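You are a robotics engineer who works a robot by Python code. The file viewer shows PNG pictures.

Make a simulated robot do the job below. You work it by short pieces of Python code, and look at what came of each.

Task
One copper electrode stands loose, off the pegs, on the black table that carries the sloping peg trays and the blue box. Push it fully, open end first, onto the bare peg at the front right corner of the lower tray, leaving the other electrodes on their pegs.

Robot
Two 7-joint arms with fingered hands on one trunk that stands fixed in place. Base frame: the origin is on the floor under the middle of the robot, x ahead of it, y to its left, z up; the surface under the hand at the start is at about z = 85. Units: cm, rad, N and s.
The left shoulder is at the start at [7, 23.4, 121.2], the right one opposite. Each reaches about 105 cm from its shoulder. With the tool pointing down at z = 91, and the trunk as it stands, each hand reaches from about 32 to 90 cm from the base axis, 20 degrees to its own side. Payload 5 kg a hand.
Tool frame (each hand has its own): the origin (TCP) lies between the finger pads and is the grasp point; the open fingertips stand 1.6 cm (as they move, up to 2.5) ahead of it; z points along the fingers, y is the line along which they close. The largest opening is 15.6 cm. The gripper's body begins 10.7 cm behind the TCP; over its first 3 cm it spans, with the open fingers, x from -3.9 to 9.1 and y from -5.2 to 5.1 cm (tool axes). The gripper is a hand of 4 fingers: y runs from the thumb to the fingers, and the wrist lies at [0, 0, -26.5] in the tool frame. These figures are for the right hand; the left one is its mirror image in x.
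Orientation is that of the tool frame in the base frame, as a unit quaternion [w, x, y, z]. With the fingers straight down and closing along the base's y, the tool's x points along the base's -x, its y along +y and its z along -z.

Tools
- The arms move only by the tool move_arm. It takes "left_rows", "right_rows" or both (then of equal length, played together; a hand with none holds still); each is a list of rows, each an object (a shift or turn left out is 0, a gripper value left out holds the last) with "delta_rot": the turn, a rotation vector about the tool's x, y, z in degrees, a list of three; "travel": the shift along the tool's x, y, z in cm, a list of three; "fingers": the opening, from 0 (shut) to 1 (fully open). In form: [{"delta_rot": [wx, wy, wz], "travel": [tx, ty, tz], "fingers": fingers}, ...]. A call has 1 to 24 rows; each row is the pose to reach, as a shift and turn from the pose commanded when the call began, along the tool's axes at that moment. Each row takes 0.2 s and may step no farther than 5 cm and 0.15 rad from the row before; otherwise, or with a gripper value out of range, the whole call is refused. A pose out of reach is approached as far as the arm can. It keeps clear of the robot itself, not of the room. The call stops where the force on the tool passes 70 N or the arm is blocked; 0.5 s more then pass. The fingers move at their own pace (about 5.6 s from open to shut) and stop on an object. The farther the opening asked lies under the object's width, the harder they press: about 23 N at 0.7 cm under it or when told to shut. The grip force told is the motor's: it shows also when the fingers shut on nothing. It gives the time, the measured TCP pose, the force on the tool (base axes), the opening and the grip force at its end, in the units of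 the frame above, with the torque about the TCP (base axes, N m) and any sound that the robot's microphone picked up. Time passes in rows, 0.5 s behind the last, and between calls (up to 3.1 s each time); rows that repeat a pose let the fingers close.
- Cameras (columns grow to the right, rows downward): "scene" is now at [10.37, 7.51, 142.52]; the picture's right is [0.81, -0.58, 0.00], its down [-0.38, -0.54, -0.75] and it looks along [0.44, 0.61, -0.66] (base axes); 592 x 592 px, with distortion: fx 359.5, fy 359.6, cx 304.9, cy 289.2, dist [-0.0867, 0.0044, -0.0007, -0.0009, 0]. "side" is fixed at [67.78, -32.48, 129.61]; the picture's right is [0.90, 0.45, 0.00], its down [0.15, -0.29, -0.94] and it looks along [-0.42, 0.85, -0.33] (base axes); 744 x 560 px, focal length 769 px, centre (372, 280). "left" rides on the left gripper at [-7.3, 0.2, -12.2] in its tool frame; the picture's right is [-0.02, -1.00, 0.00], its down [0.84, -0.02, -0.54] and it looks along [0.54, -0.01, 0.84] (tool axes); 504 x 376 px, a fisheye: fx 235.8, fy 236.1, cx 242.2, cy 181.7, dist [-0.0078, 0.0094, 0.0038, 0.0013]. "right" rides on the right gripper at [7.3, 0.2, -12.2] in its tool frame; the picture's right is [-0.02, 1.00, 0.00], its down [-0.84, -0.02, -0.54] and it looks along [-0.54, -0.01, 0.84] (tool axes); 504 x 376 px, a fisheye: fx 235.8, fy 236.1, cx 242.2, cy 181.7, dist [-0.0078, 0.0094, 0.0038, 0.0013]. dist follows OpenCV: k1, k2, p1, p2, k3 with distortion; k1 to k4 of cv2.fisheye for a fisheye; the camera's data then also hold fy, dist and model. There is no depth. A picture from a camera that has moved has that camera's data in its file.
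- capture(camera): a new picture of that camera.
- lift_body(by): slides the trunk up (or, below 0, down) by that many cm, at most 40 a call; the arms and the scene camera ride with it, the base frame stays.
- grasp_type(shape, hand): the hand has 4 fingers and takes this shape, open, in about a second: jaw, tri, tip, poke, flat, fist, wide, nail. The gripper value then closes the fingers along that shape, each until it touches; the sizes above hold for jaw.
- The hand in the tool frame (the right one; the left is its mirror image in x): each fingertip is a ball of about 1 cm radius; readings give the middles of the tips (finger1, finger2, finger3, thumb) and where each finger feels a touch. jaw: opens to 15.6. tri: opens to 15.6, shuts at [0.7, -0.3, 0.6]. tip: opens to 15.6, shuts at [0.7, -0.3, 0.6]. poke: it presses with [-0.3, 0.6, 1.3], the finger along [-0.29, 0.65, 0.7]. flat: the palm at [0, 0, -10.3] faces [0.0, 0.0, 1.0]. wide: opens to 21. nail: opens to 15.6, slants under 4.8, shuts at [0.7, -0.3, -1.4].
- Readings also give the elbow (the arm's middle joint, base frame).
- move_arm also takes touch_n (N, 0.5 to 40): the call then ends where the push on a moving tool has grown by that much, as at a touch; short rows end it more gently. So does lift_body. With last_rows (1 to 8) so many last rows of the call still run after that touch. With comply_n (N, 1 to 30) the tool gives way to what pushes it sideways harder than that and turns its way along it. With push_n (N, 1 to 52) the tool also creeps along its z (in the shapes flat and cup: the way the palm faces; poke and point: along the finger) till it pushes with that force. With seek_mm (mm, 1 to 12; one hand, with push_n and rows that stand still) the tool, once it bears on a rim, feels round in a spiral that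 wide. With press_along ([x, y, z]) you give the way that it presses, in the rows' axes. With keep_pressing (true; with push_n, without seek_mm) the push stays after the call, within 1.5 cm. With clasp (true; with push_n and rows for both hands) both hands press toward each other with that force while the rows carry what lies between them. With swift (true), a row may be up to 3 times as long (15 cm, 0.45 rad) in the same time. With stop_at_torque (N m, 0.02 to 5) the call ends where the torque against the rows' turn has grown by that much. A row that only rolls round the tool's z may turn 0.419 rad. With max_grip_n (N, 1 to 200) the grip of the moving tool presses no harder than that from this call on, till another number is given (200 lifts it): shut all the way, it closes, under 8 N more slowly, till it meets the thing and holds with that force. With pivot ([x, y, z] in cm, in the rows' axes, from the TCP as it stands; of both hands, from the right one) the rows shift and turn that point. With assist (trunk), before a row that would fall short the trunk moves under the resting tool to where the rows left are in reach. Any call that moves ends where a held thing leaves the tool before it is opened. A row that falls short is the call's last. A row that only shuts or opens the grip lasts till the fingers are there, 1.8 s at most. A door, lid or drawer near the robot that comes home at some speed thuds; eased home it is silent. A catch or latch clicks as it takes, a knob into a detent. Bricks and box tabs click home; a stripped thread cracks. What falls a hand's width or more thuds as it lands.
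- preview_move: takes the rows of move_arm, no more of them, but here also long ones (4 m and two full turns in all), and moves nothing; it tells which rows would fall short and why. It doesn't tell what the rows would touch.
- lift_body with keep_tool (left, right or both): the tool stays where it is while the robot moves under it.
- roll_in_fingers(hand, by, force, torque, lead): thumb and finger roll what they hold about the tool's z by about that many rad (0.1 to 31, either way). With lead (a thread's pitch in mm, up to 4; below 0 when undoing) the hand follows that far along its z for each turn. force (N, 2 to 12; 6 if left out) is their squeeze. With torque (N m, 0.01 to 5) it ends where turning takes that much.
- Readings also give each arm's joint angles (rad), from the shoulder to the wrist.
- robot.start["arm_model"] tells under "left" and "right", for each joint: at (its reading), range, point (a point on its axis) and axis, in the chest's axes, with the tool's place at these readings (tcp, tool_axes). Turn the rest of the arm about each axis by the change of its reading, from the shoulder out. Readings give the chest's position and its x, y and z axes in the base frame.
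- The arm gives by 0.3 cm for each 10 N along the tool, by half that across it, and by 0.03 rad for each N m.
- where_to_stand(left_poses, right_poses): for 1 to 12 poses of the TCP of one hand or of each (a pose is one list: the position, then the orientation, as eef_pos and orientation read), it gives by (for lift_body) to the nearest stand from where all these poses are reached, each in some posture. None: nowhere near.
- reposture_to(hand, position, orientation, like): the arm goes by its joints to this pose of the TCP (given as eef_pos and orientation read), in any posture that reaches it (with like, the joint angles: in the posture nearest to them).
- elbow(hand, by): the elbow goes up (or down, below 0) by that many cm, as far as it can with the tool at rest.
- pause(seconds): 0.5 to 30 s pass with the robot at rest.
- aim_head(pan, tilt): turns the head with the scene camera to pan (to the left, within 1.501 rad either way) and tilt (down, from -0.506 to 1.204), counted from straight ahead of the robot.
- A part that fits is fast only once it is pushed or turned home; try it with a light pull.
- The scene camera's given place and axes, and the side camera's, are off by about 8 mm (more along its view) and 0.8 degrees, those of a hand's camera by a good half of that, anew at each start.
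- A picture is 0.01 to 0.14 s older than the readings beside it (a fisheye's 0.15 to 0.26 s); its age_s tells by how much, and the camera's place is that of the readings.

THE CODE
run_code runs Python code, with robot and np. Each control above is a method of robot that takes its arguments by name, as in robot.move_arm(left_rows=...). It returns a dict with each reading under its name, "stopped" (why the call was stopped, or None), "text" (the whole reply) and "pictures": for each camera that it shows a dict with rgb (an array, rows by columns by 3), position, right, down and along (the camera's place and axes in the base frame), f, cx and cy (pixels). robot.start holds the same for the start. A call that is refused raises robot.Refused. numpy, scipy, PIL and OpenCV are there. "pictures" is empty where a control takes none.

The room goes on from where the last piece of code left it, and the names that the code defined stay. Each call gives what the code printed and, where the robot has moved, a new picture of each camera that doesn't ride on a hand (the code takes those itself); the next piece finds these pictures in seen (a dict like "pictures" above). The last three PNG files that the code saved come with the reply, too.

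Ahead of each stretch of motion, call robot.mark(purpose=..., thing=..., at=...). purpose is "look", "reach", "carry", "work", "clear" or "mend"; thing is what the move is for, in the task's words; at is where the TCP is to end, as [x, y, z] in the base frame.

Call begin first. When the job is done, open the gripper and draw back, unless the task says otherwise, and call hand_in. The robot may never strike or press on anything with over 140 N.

Request:
begin()

```text
The code runs in /workdir/runs/start0.
time: 0.0
left_eef_pos: [49.83, 54.78, 124.49]
left_orientation: [0.0, 0.0, 1.0, -0.001]
left_ft_force: [0.4, -0.6, 0.4]
left_moment: [0.0, -0.01, -0.05]
left_opening: 15.58
left_gripper_force: 0.1
left_shape: jaw
left_fingertips: [[-2.19, 8.8, 0.53], [2.24, 8.72, 0.57], [2.23, -8.79, 0.64], [-2.21, -8.77, 0.55]]
left_joint angles: [0.044, 2.03, 0.187, 1.374, -1.147, 1.866, -1.67]
left_elbow: [9.22, 54.6, 137.46]
right_eef_pos: [52.5, 9.63, 121.63]
right_orientation: [0.0, 0.0, 1.0, 0.001]
right_ft_force: [-1.1, -0.7, 0.2]
right_moment: [-0.02, -0.01, 0.01]
right_opening: 15.57
right_gripper_force: 0.0
right_shape: jaw
right_fingertips: [[2.15, 8.63, 0.63], [-2.23, 8.75, 0.59], [-2.22, -8.64, 0.59], [2.2, -8.75, 0.57]]
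right_joint angles: [1.768, 0.215, -1.147, 1.646, 1.82, -2.011, -0.042]
right_elbow: [40.95, -27.84, 129.29]
trunk travel left (down, up): [-59.8, 34.2]
chest position: [0.02, -0.16, 121.19]
chest axes: [[1.0, 0.0, -0.0001], [0.0, 1.0, -0.0002], [0.0001, 0.0002, 1.0]]
head pan, tilt: [0.949, 0.723]
at 0 s; pictures: scene, side
```

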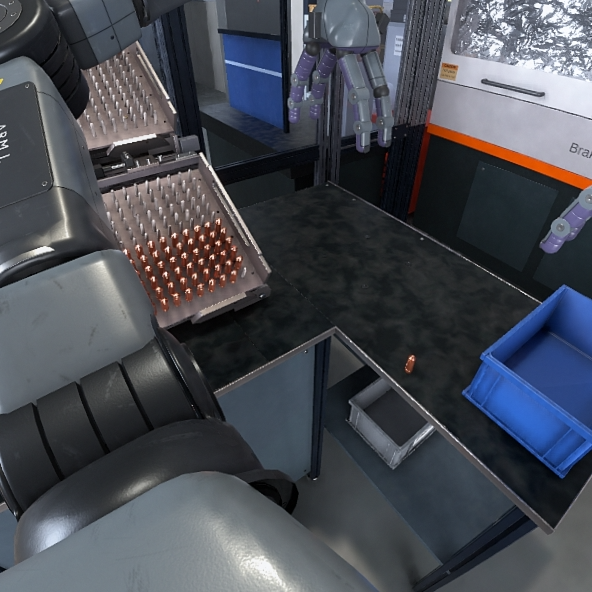

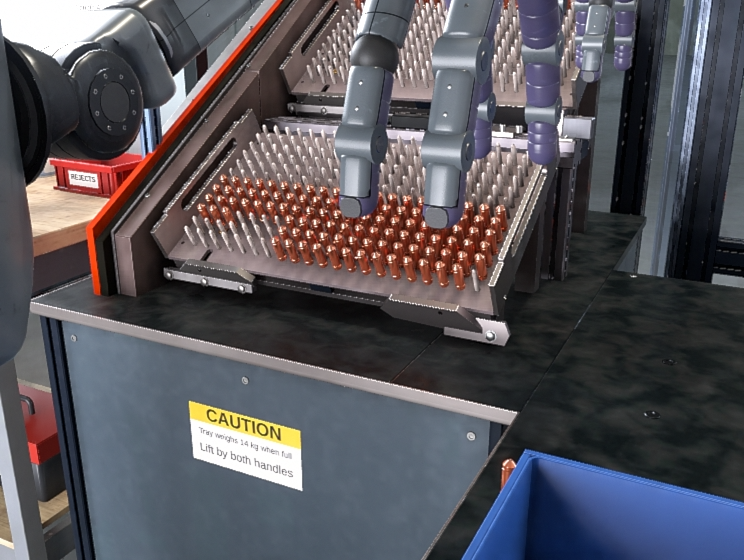

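```python
import cv2, numpy as np
from PIL import Image
S=robot.start
print(S.keys())
for k,p in S['pictures'].items():
    print(k,{a:(b if a!='rgb' else b.shape) for a,b in p.items()})
print(S['arm_model'])
def crop(p,x0,y0,x1,y1,s,name):
    im=p['rgb'] if isinstance(p,dict) else p
    c=cv2.resize(np.ascontiguousarray(im[y0:y1,x0:x1]),None,fx=s,fy=s,interpolation=cv2.INTER_CUBIC)
    Image.fromarray(c).save(name)
crop(S['pictures']['scene'],100,140,300,340,5,'a.png')
crop(S['pictures']['side'],380,170,560,350,6,'b.png')
pl=robot.capture(camera='left'); pr=robot.capture(camera='right')
print(pl.keys(), pl['text'])
Image.fromarray(np.hstack([pl['pictures']['left']['rgb'],pr['pictures']['right']['rgb']])).resize((1512,564)).save('c.png')
```

```text
dict_keys(['stopped', 'text', 'time', 'left_eef_pos', 'left_orientation', 'left_ft_force', 'left_moment', 'left_opening', 'left_gripper_force', 'left_shape', 'left_fingertips', 'left_joint angles', 'left_elbow', 'right_eef_pos', 'right_orientation', 'right_ft_force', 'right_moment', 'right_opening', 'right_gripper_force', 'right_shape', 'right_fingertips', 'right_joint angles', 'right_elbow', 'trunk travel left (down, up)', 'chest position', 'chest axes', 'head pan, tilt', 'pictures', 'arm_model'])
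scene {'position': array([ 10.37,   7.51, 142.52]), 'right': array([ 0.8132, -0.582 ,  0.    ]), 'down': array([-0.3847, -0.5376, -0.7504]), 'along': array([ 0.4367,  0.6102, -0.661 ]), 'f': 359.5, 'cx': 304.9, 'cy': 289.2, 'fy': 359.6, 'dist': array([-0.0867,  0.0044, -0.0007, -0.0009,  0.    ]), 'model': 'radial', 'age_s': 0.031, 'rgb': (592, 592, 3)}
right {'position': array([ 45.06,   9.76, 133.85]), 'right': array([ 0.0209,  0.9998, -0.0018]), 'down': array([ 0.8377, -0.0166,  0.5459]), 'along': array([ 0.5457, -0.0129, -0.8379]), 'f': 235.8, 'cx': 242.2, 'cy': 181.7, 'fy': 236.1, 'dist': array([-0.0078,  0.0094,  0.0038,  0.0013]), 'model': 'fisheye', 'age_s': 0.175, 'rgb': (376, 504, 3)}
left {'position': array([ 57.17,  54.94, 136.66]), 'right': array([ 2.470e-02, -9.997e-01,  5.000e-04]), 'down': array([-0.839 , -0.0204,  0.5437]), 'along': array([-0.5435, -0.0139, -0.8393]), 'f': 235.8, 'cx': 242.2, 'cy': 181.7, 'fy': 236.1, 'dist': array([-0.0078,  0.0094,  0.0038,  0.0013]), 'model': 'fisheye', 'age_s': 0.198, 'rgb': (376, 504, 3)}
side {'position': array([ 67.78, -32.48, 129.61]), 'right': array([0.8951, 0.4459, 0.    ]), 'down': array([ 0.1465, -0.294 , -0.9445]), 'along': array([-0.4212,  0.8454, -0.3285]), 'f': 769.3, 'cx': 372.0, 'cy': 280.0, 'age_s': 0.031, 'rgb': (560, 744, 3)}
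{'left': {'at': [0.04363, 2.02982, 0.18623, 1.37323, -1.14738, 1.86663, -1.6708], 'range': [[-1.15192, 2.96706], [-0.40143, 2.56563], [-2.56563, 2.56563], [0.03491, 2.51327], [-2.86234, 2.86234], [-2.00713, 2.00713], [-3.00197, 3.00197]], 'point': [[6.98, 15.67, 0.01], [6.98, 23.33, 0.01], [6.78, 32.78, 4.68], [9.5, 54.56, 16.26], [21.68, 58.79, 21.5], [49.71, 54.78, 29.88], [49.71, 54.78, 24.38]], 'axis': [[0.0, -1.0, -0.0002], [0.999, 0.0, 0.0437], [0.0194, -0.8964, -0.4429], [0.2235, 0.4356, -0.8719], [-0.9517, -0.0954, -0.2917], [-0.0998, 0.995, 0.0002], [-0.0001, -0.0002, 1.0]], 'slides': [False, False, False, False, False, False, False], 'tcp': [49.71, 54.78, 3.42], 'tool_axes': [[-1.0, 0.0001, -0.0001], [0.0001, 1.0, 0.0002], [0.0001, 0.0002, -1.0]]}, 'right': {'at': [1.76767, 0.21398, -1.14738, 1.64602, 1.82055, -2.0101, -0.04189], 'range': [[-1.15192, 2.96706], [-0.40143, 2.56563], [-2.56563, 2.56563], [0.03491, 2.51327], [-2.86234, 2.86234], [-2.00713, 2.00713], [-3.00197, 3.00197]], 'point': [[6.98, -15.73, 0.01], [6.98, -23.39, 0.0], [17.09, -25.63, 2.02], [41.02, -27.93, 8.17], [44.68, -16.17, 14.66], [52.53, 9.53, 26.89], [52.53, 9.53, 21.39]], 'axis': [[0.0, -1.0, -0.0002], [0.1958, 0.0002, -0.9807], [0.9583, -0.2124, 0.1912], [-0.264, -0.4017, 0.8769], [0.0371, 0.9042, 0.4255], [0.9992, -0.0411, 0.0002], [0.0002, 0.0002, -1.0]], 'slides': [False, False, False, False, False, False, False], 'tcp': [52.53, 9.54, 0.43], 'tool_axes': [[-1.0, -0.0008, -0.0002], [-0.0008, 1.0, 0.0002], [0.0002, 0.0002, -1.0]]}}
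dict_keys(['stopped', 'text', 'taken', 'pictures']) taken
at 0 s; pictures: a.png, b.png, c.png
```

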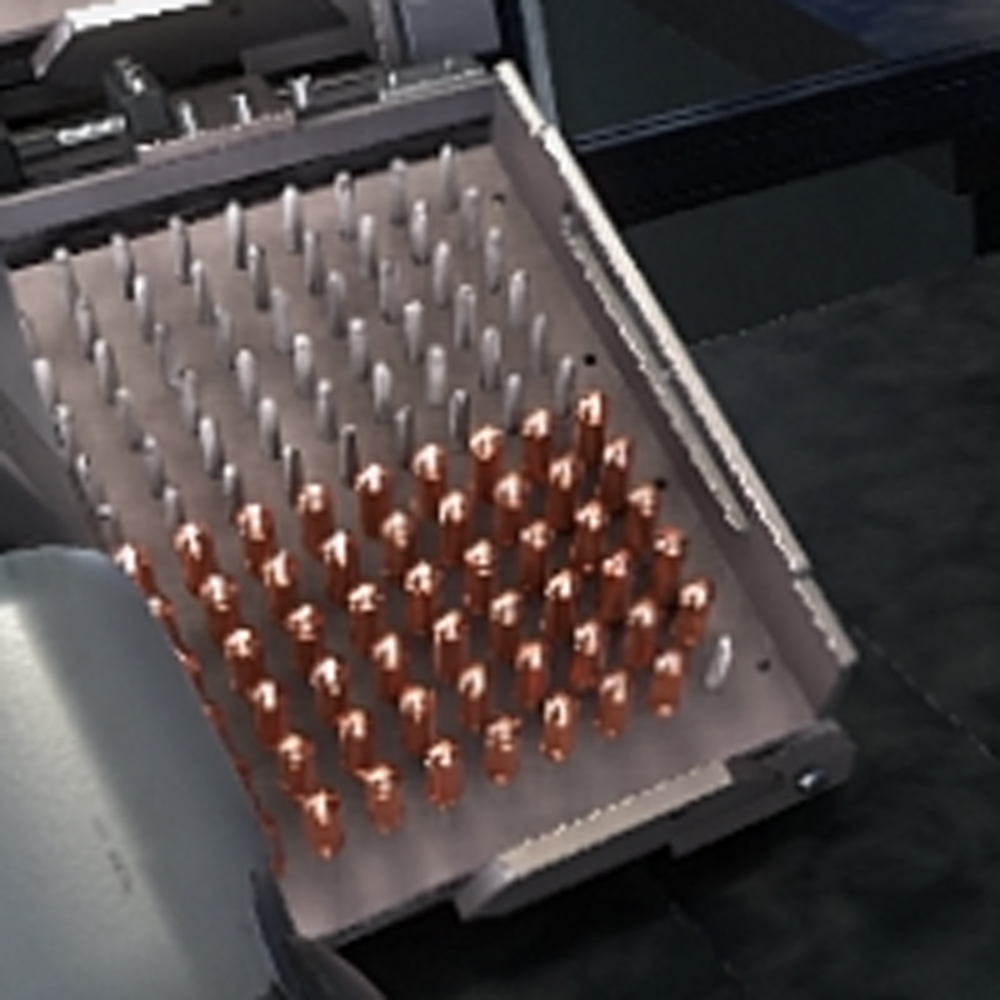

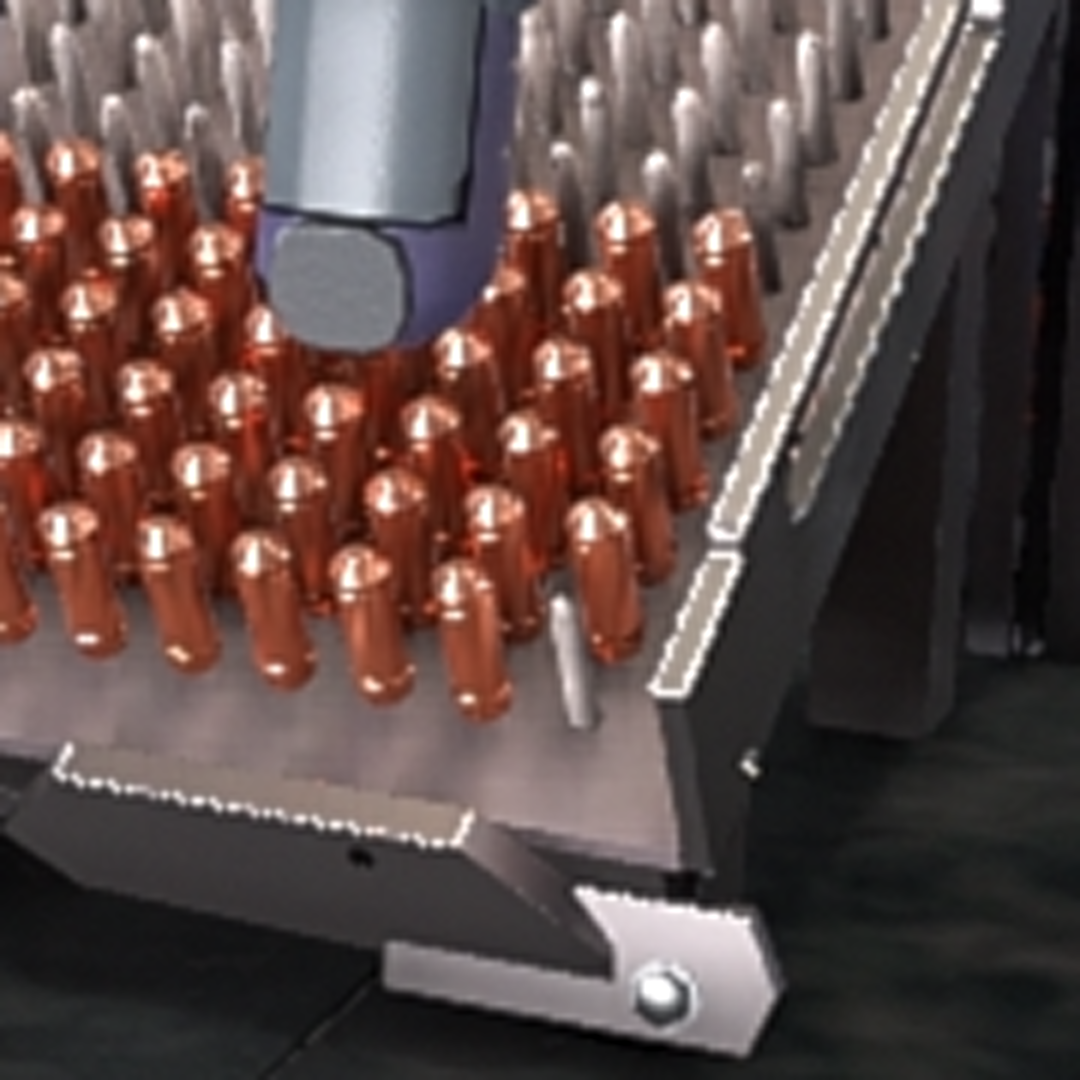

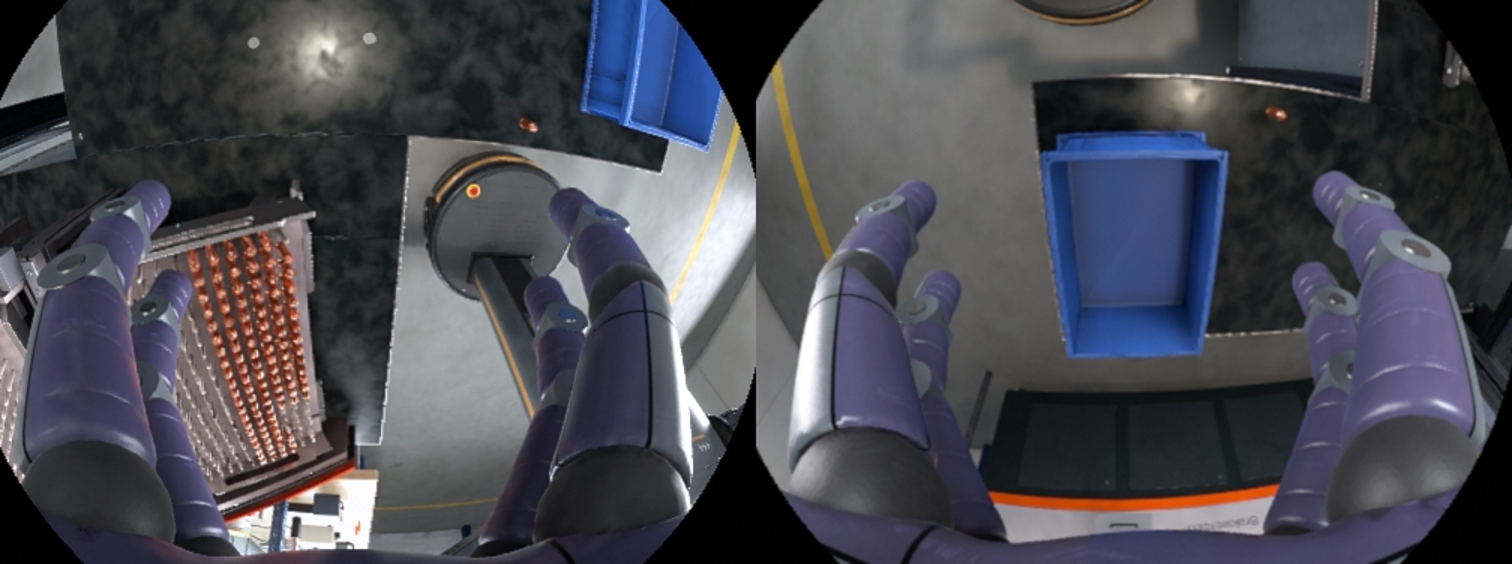

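```python
from scipy.spatial.transform import Rotation as Rot
from scipy.optimize import least_squares
np.set_printoptions(precision=3,suppress=True,linewidth=150)
def cap(cam,n=6):
    ps=[robot.capture(camera=cam)['pictures'][cam] for _ in range(n)]
    p=dict(ps[-1]); p['rgb']=np.clip(np.mean([q['rgb'].astype(float) for q in ps],0)+.5,0,255).astype(np.uint8)
    return p
def Kmat(p): return np.array([[p['f'],0,p['cx']],[0,p.get('fy',p['f']),p['cy']],[0,0,1.]])
def Rc(p): return np.array([p['right'],p['down'],p['along']]).T
def ray(p,uv):
    uv=np.array(uv,float).reshape(-1,1,2)
    m=p.get('model')
    if m=='fisheye': n=cv2.fisheye.undistortPoints(uv,Kmat(p),np.array(p['dist'],float))
    elif m=='radial': n=cv2.undistortPointsIter(uv,Kmat(p),np.array(p['dist'],float),None,None,(3,50,1e-9))
    else: n=cv2.undistortPoints(uv,Kmat(p),None)
    n=n.reshape(-1,2); d=np.c_[n,np.ones(len(n))]@Rc(p).T
    d/=np.linalg.norm(d,axis=1)[:,None]
    return d[0] if len(d)==1 else d
def proj(p,X):
    X=np.array(X,float).reshape(-1,3); c=(X-p['position'])@Rc(p)
    m=p.get('model')
    if m=='fisheye':
        r=np.hypot(c[:,0],c[:,1]); th=np.arctan2(r,c[:,2]); k=p['dist']
        td=th*(1+k[0]*th**2+k[1]*th**4+k[2]*th**6+k[3]*th**8)
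        uv=np.c_[p['f']*td*c[:,0]/np.maximum(r,1e-9)+p['cx'],p['fy']*td*c[:,1]/np.maximum(r,1e-9)+p['cy']]
    else:
        uv=cv2.projectPoints(c,np.zeros(3),np.zeros(3),Kmat(p),np.array(p['dist'],float) if m=='radial' else None)[0].reshape(-1,2)
    return uv[0] if len(uv)==1 else uv
def tri(obs):
    A=np.zeros((3,3));b=np.zeros(3)
    for p,uv in obs:
        d=ray(p,uv);M=np.eye(3)-np.outer(d,d);A+=M;b+=M@p['position']
    X=np.linalg.solve(A,b)
    return X,[proj(p,X)-np.array(uv) for p,uv in obs]
def onz(p,uv,z):
    d=ray(p,uv); return p['position']+d*(z-p['position'][2])/d[2]
def zoom(p,cx,cy,h,s,grid=True,gam=1.0):
    im=p['rgb']; x0,y0=int(cx-h),int(cy-h)
    M=np.array([[s,0,-x0*s+ (s-1)/2],[0,s,-y0*s+(s-1)/2]],float)
    c=cv2.warpAffine(im,M,(2*h*s,2*h*s),flags=cv2.INTER_CUBIC)
    if gam!=1: c=(255*(c/255.)**gam).astype(np.uint8)
    if grid:
        st=5 if h<=20 else (10 if h<=50 else 20)
        for x in range(-(-x0//st)*st,x0+2*h,st):
            X=int((x-x0)*s+s/2); cv2.line(c,(X,0),(X,8),(0,255,0),1); cv2.putText(c,str(x),(X-12,20),0,0.4,(0,255,0),1)
        for y in range(-(-y0//st)*st,y0+2*h,st):
            Y=int((y-y0)*s+s/2); cv2.line(c,(0,Y),(8,Y),(0,255,0),1); cv2.putText(c,str(y),(10,Y+4),0,0.4,(0,255,0),1)
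    return c
def save(a,n): Image.fromarray(a).save(n)
P0={c:cap(c) for c in ['scene','side','left','right']}
save(np.vstack([np.hstack([zoom(P0['scene'],410,364,16,16),zoom(P0['side'],508,472,16,16)]),np.hstack([zoom(P0['left'],352,83,16,16),zoom(P0['right'],347,76,16,16)])]),'a.png')
save(np.vstack([np.hstack([zoom(P0['scene'],242,270,16,16),zoom(P0['side'],474,278,16,16)]),np.hstack([zoom(P0['left'],186,162,16,16),zoom(P0['left'],186,162,32,8)])]),'b.png')
save(cv2.resize(P0['left']['rgb'],None,fx=3,fy=3,interpolation=cv2.INTER_CUBIC),'c.png')
```

```text
at 0 s; pictures: a.png, b.png, c.png
```

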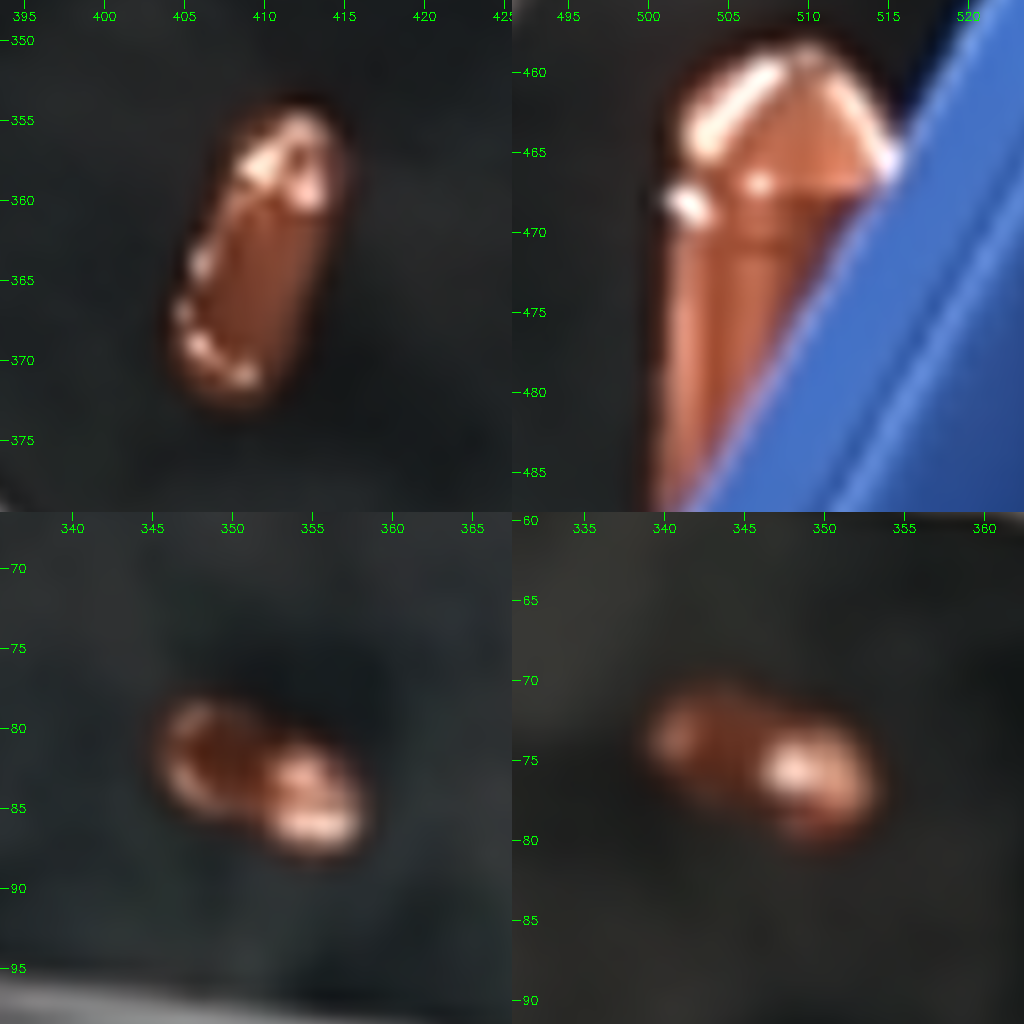

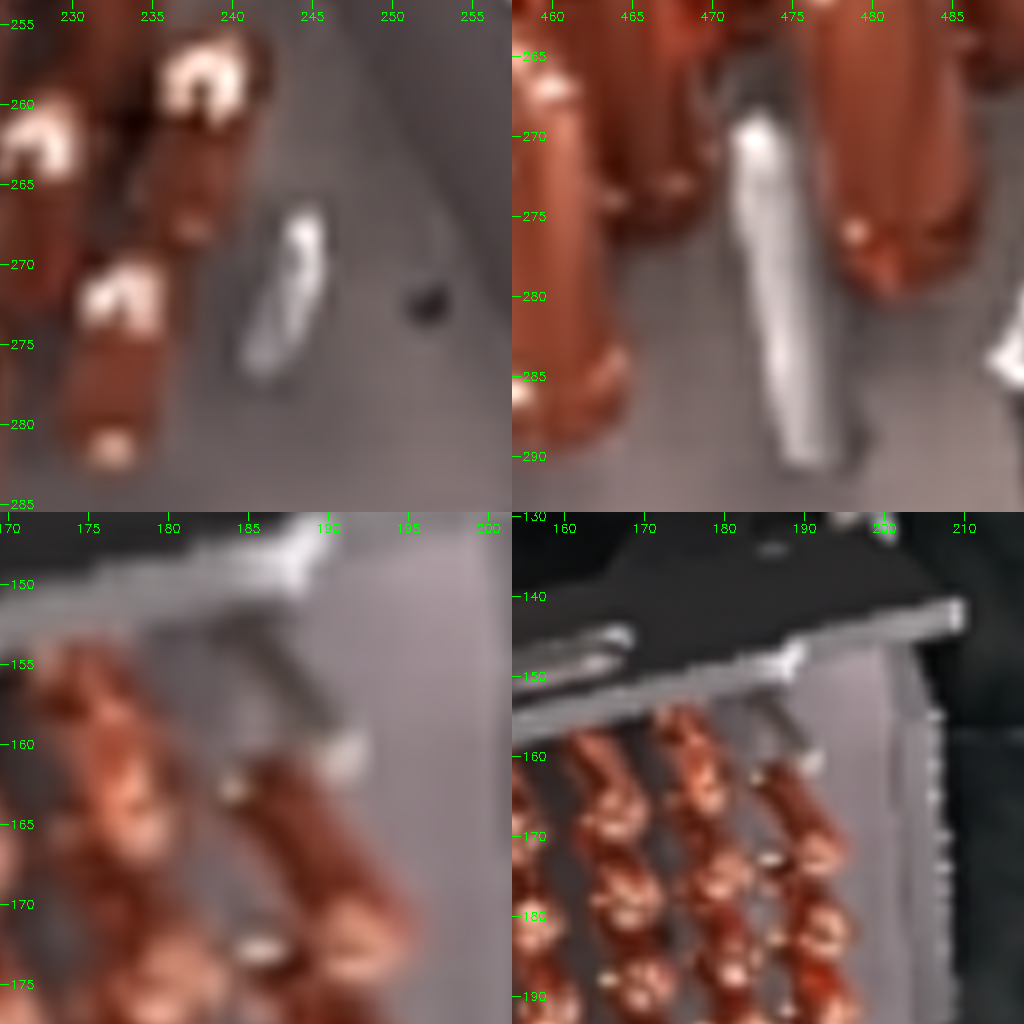

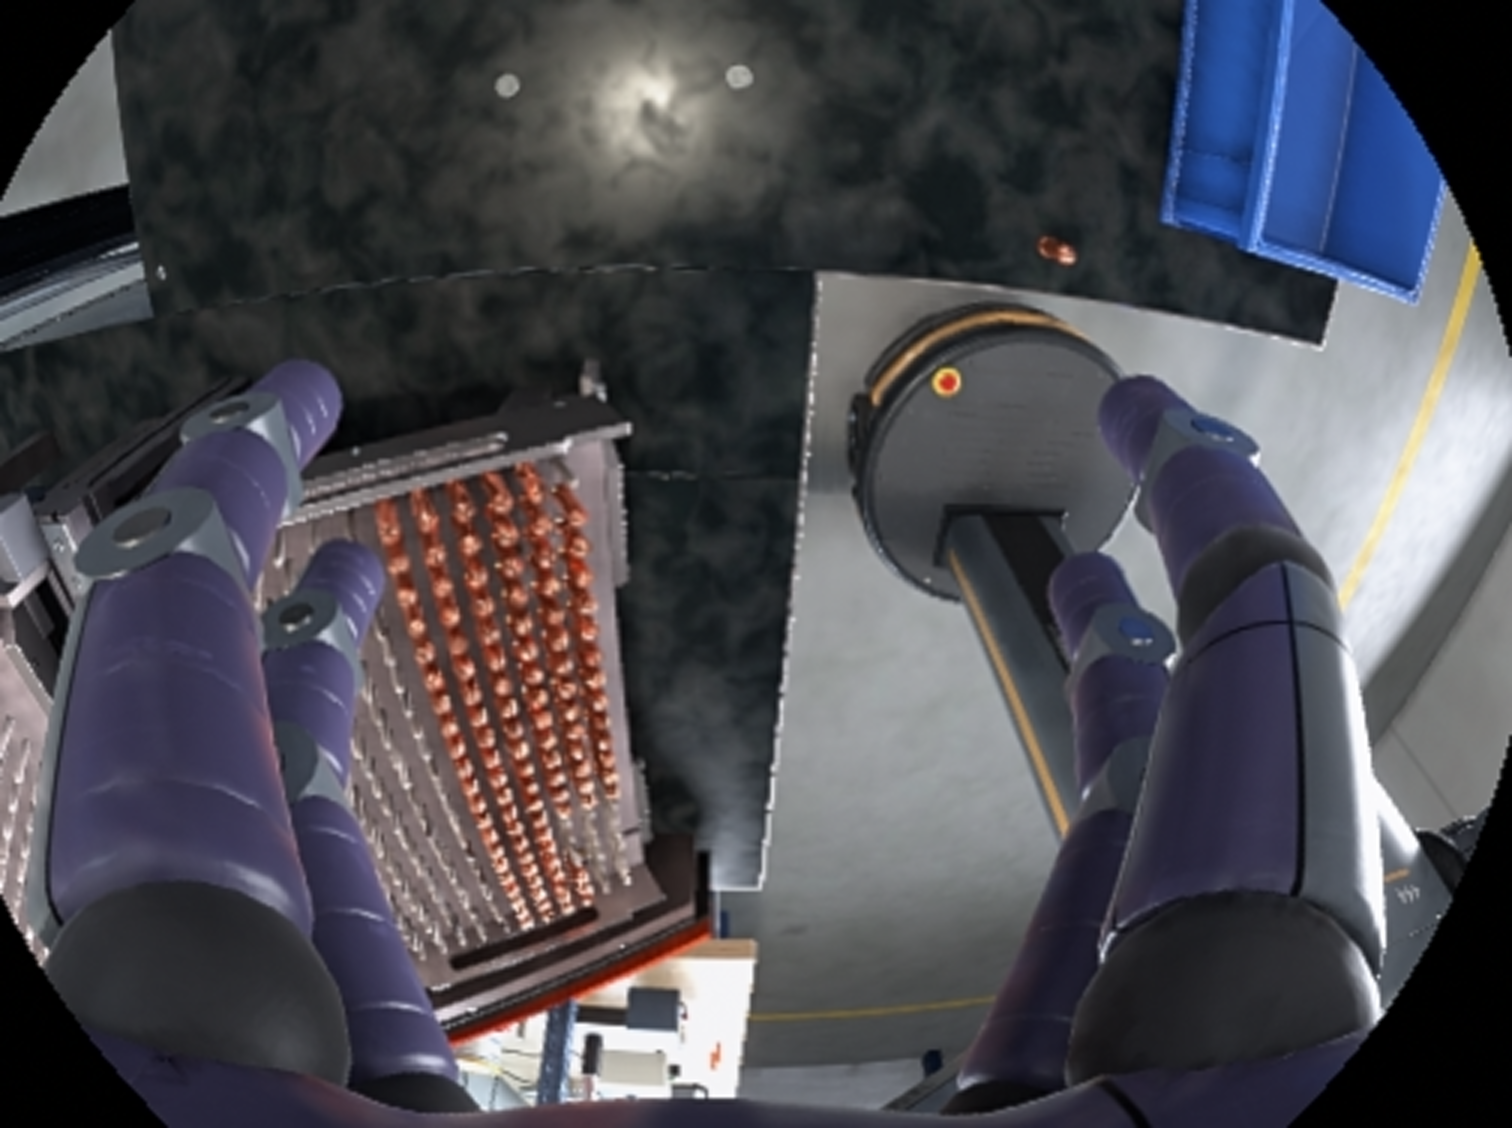

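```python
sc,sd,lf,rt=[P0[c] for c in ['scene','side','left','right']]
print('tip',tri([(sc,(412.3,355.7)),(sd,(509.6,459.3)),(lf,(355.8,84.8)),(rt,(350.8,76.5))]))
print('base',tri([(sc,(408,369.5)),(lf,(348.3,81.5)),(rt,(342.5,73.5))]))
print('pegtip',tri([(sc,(244.6,267.3)),(sd,(472.7,268.8)),(lf,(190.8,161))]))
print('pegbase',tri([(sc,(242.2,275.8)),(sd,(476.7,289.7)),(lf,(184,153))]))
print('nb tip',tri([(sc,(233.6,270.8)),(sd,(456.5,263.7)),(lf,(192.7,172.7))]))
save(zoom(sd,450,260,64,8),'a.png')
save(zoom(sc,215,255,64,8),'b.png')
save(zoom(lf,165,185,64,8),'c.png')
```

```text
tip (array([50.909, 30.435, 89.14 ]), [array([-3.265, -2.089]), array([-2.187,  1.086]), array([0.055, 2.917]), array([-2.881,  4.538])])
base (array([50.844, 30.333, 84.819]), [array([-3.153, -1.571]), array([-0.036,  2.876]), array([-2.988,  3.805])])
pegtip (array([35.163, 64.486, 95.672]), [array([-0.597, -1.597]), array([0.385, 2.333]), array([0.786, 0.564])])
pegbase (array([35.172, 66.659, 91.911]), [array([-0.914, -1.617]), array([0.4  , 2.073]), array([0.995, 0.193])])
nb tip (array([32.657, 64.334, 96.045]), [array([-0.01 , -1.875]), array([-0.681,  2.678]), array([0.307, 0.603])])
at 0 s; pictures: a.png, b.png, c.png
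```

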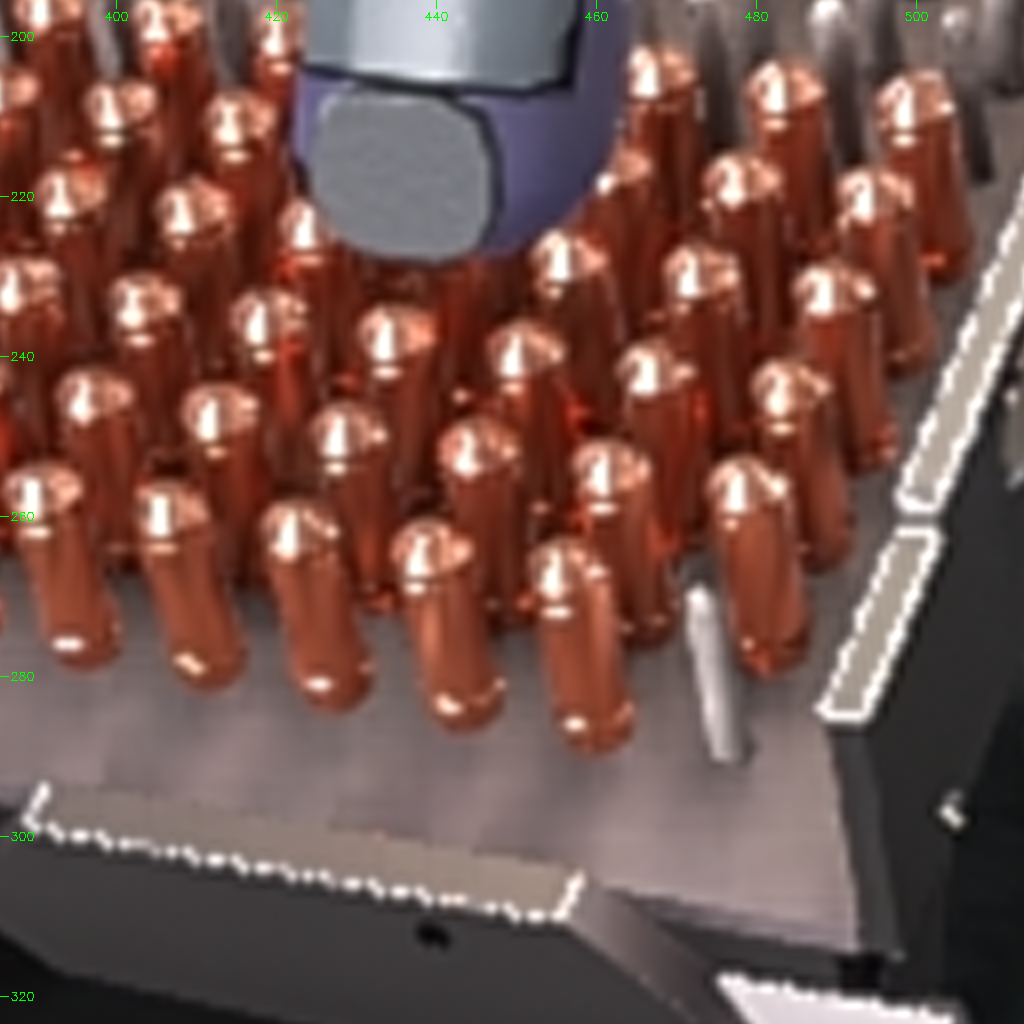

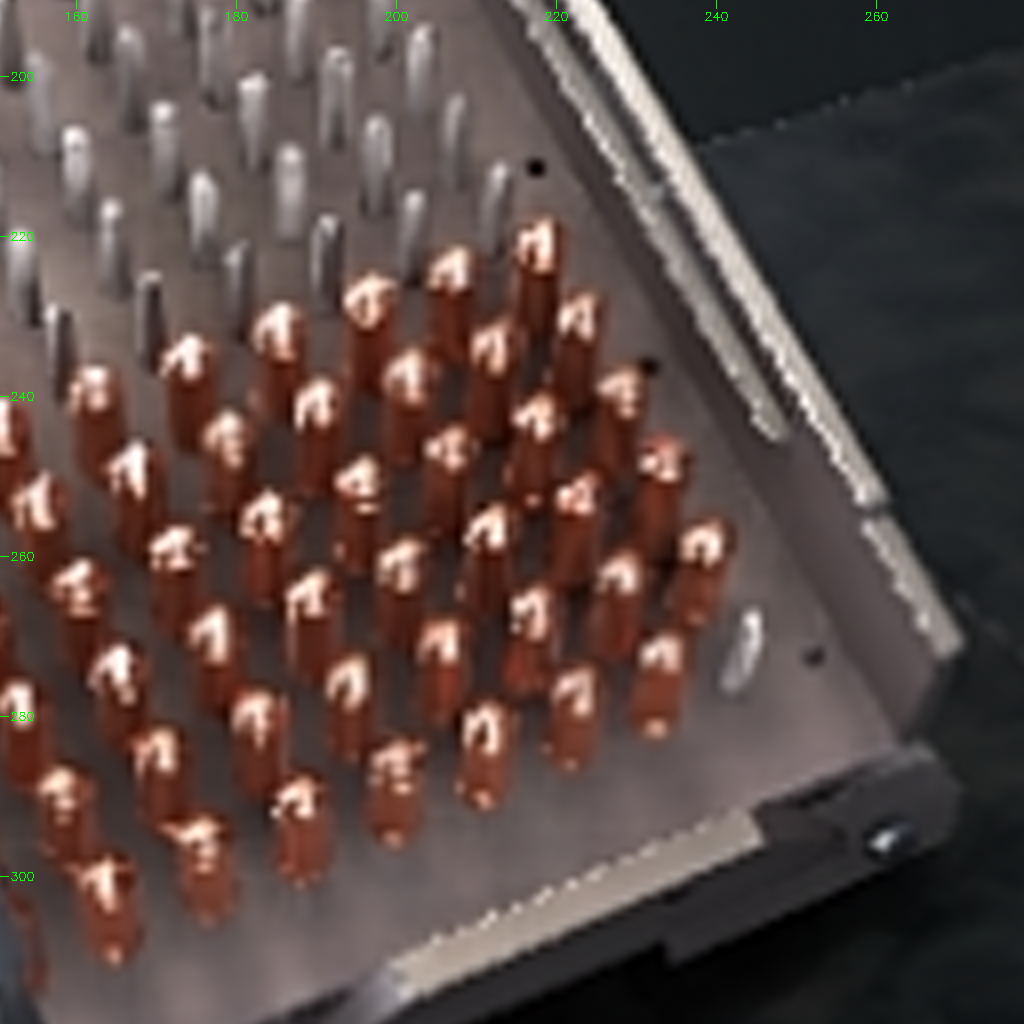

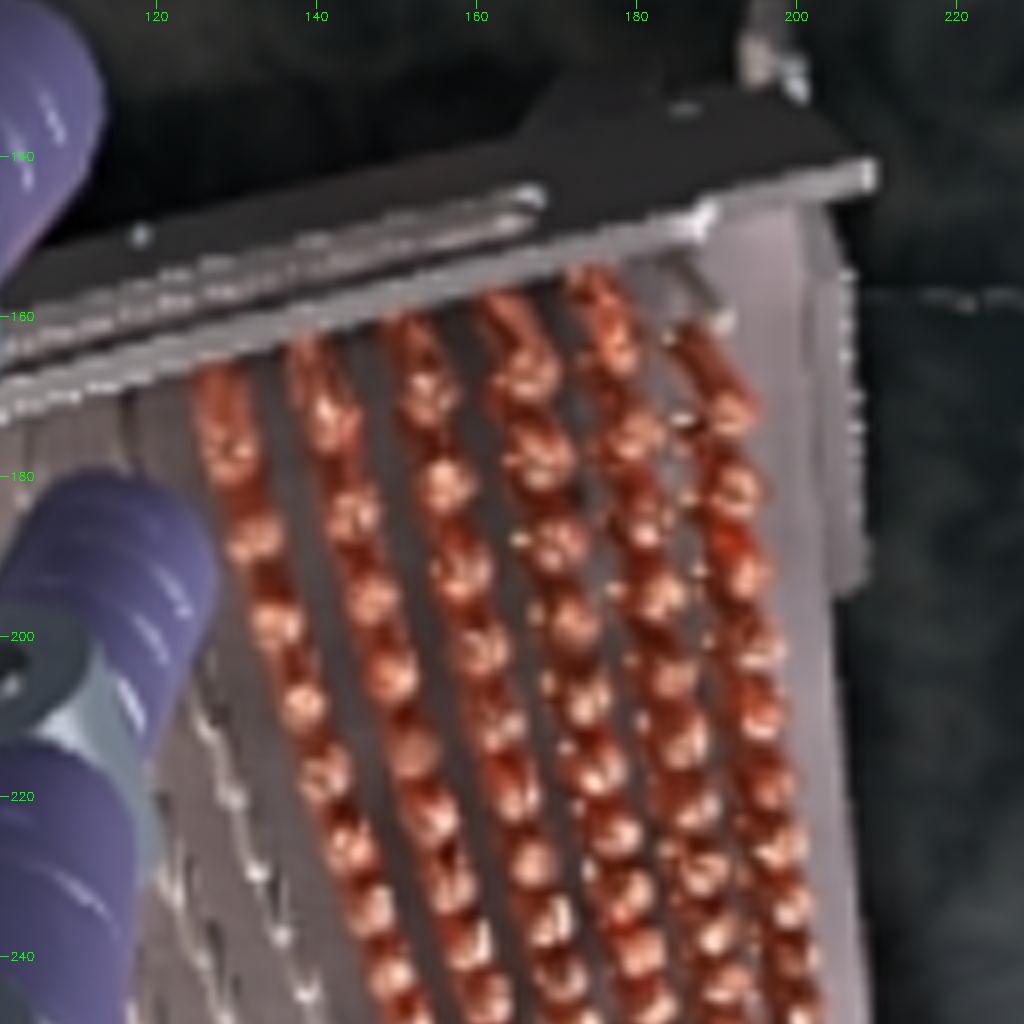

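```python
save(np.vstack([np.hstack([zoom(sc,335,328,16,10),zoom(sd,517,412,16,10),zoom(lf,273,91,16,10),zoom(rt,410,66,16,10)]),
 np.hstack([zoom(sc,551,530,16,10),zoom(lf,442,115,16,10),zoom(rt,185,55,16,10),zoom(sc,563,287,16,10)]),
 np.hstack([zoom(sc,482,357,16,10),zoom(sd,526,452,16,10),zoom(lf,416,82,16,10),zoom(rt,313,101,16,10)])]),'a.png')
save(cv2.resize((255*(sc['rgb']/255.)**.7).astype(np.uint8),None,fx=2,fy=2,interpolation=cv2.INTER_CUBIC),'b.png')
save(cv2.resize((255*(rt['rgb']/255.)**.7).astype(np.uint8),None,fx=3,fy=3,interpolation=cv2.INTER_CUBIC),'c.png')
```

```text
at 0 s; pictures: a.png, b.png, c.png
```

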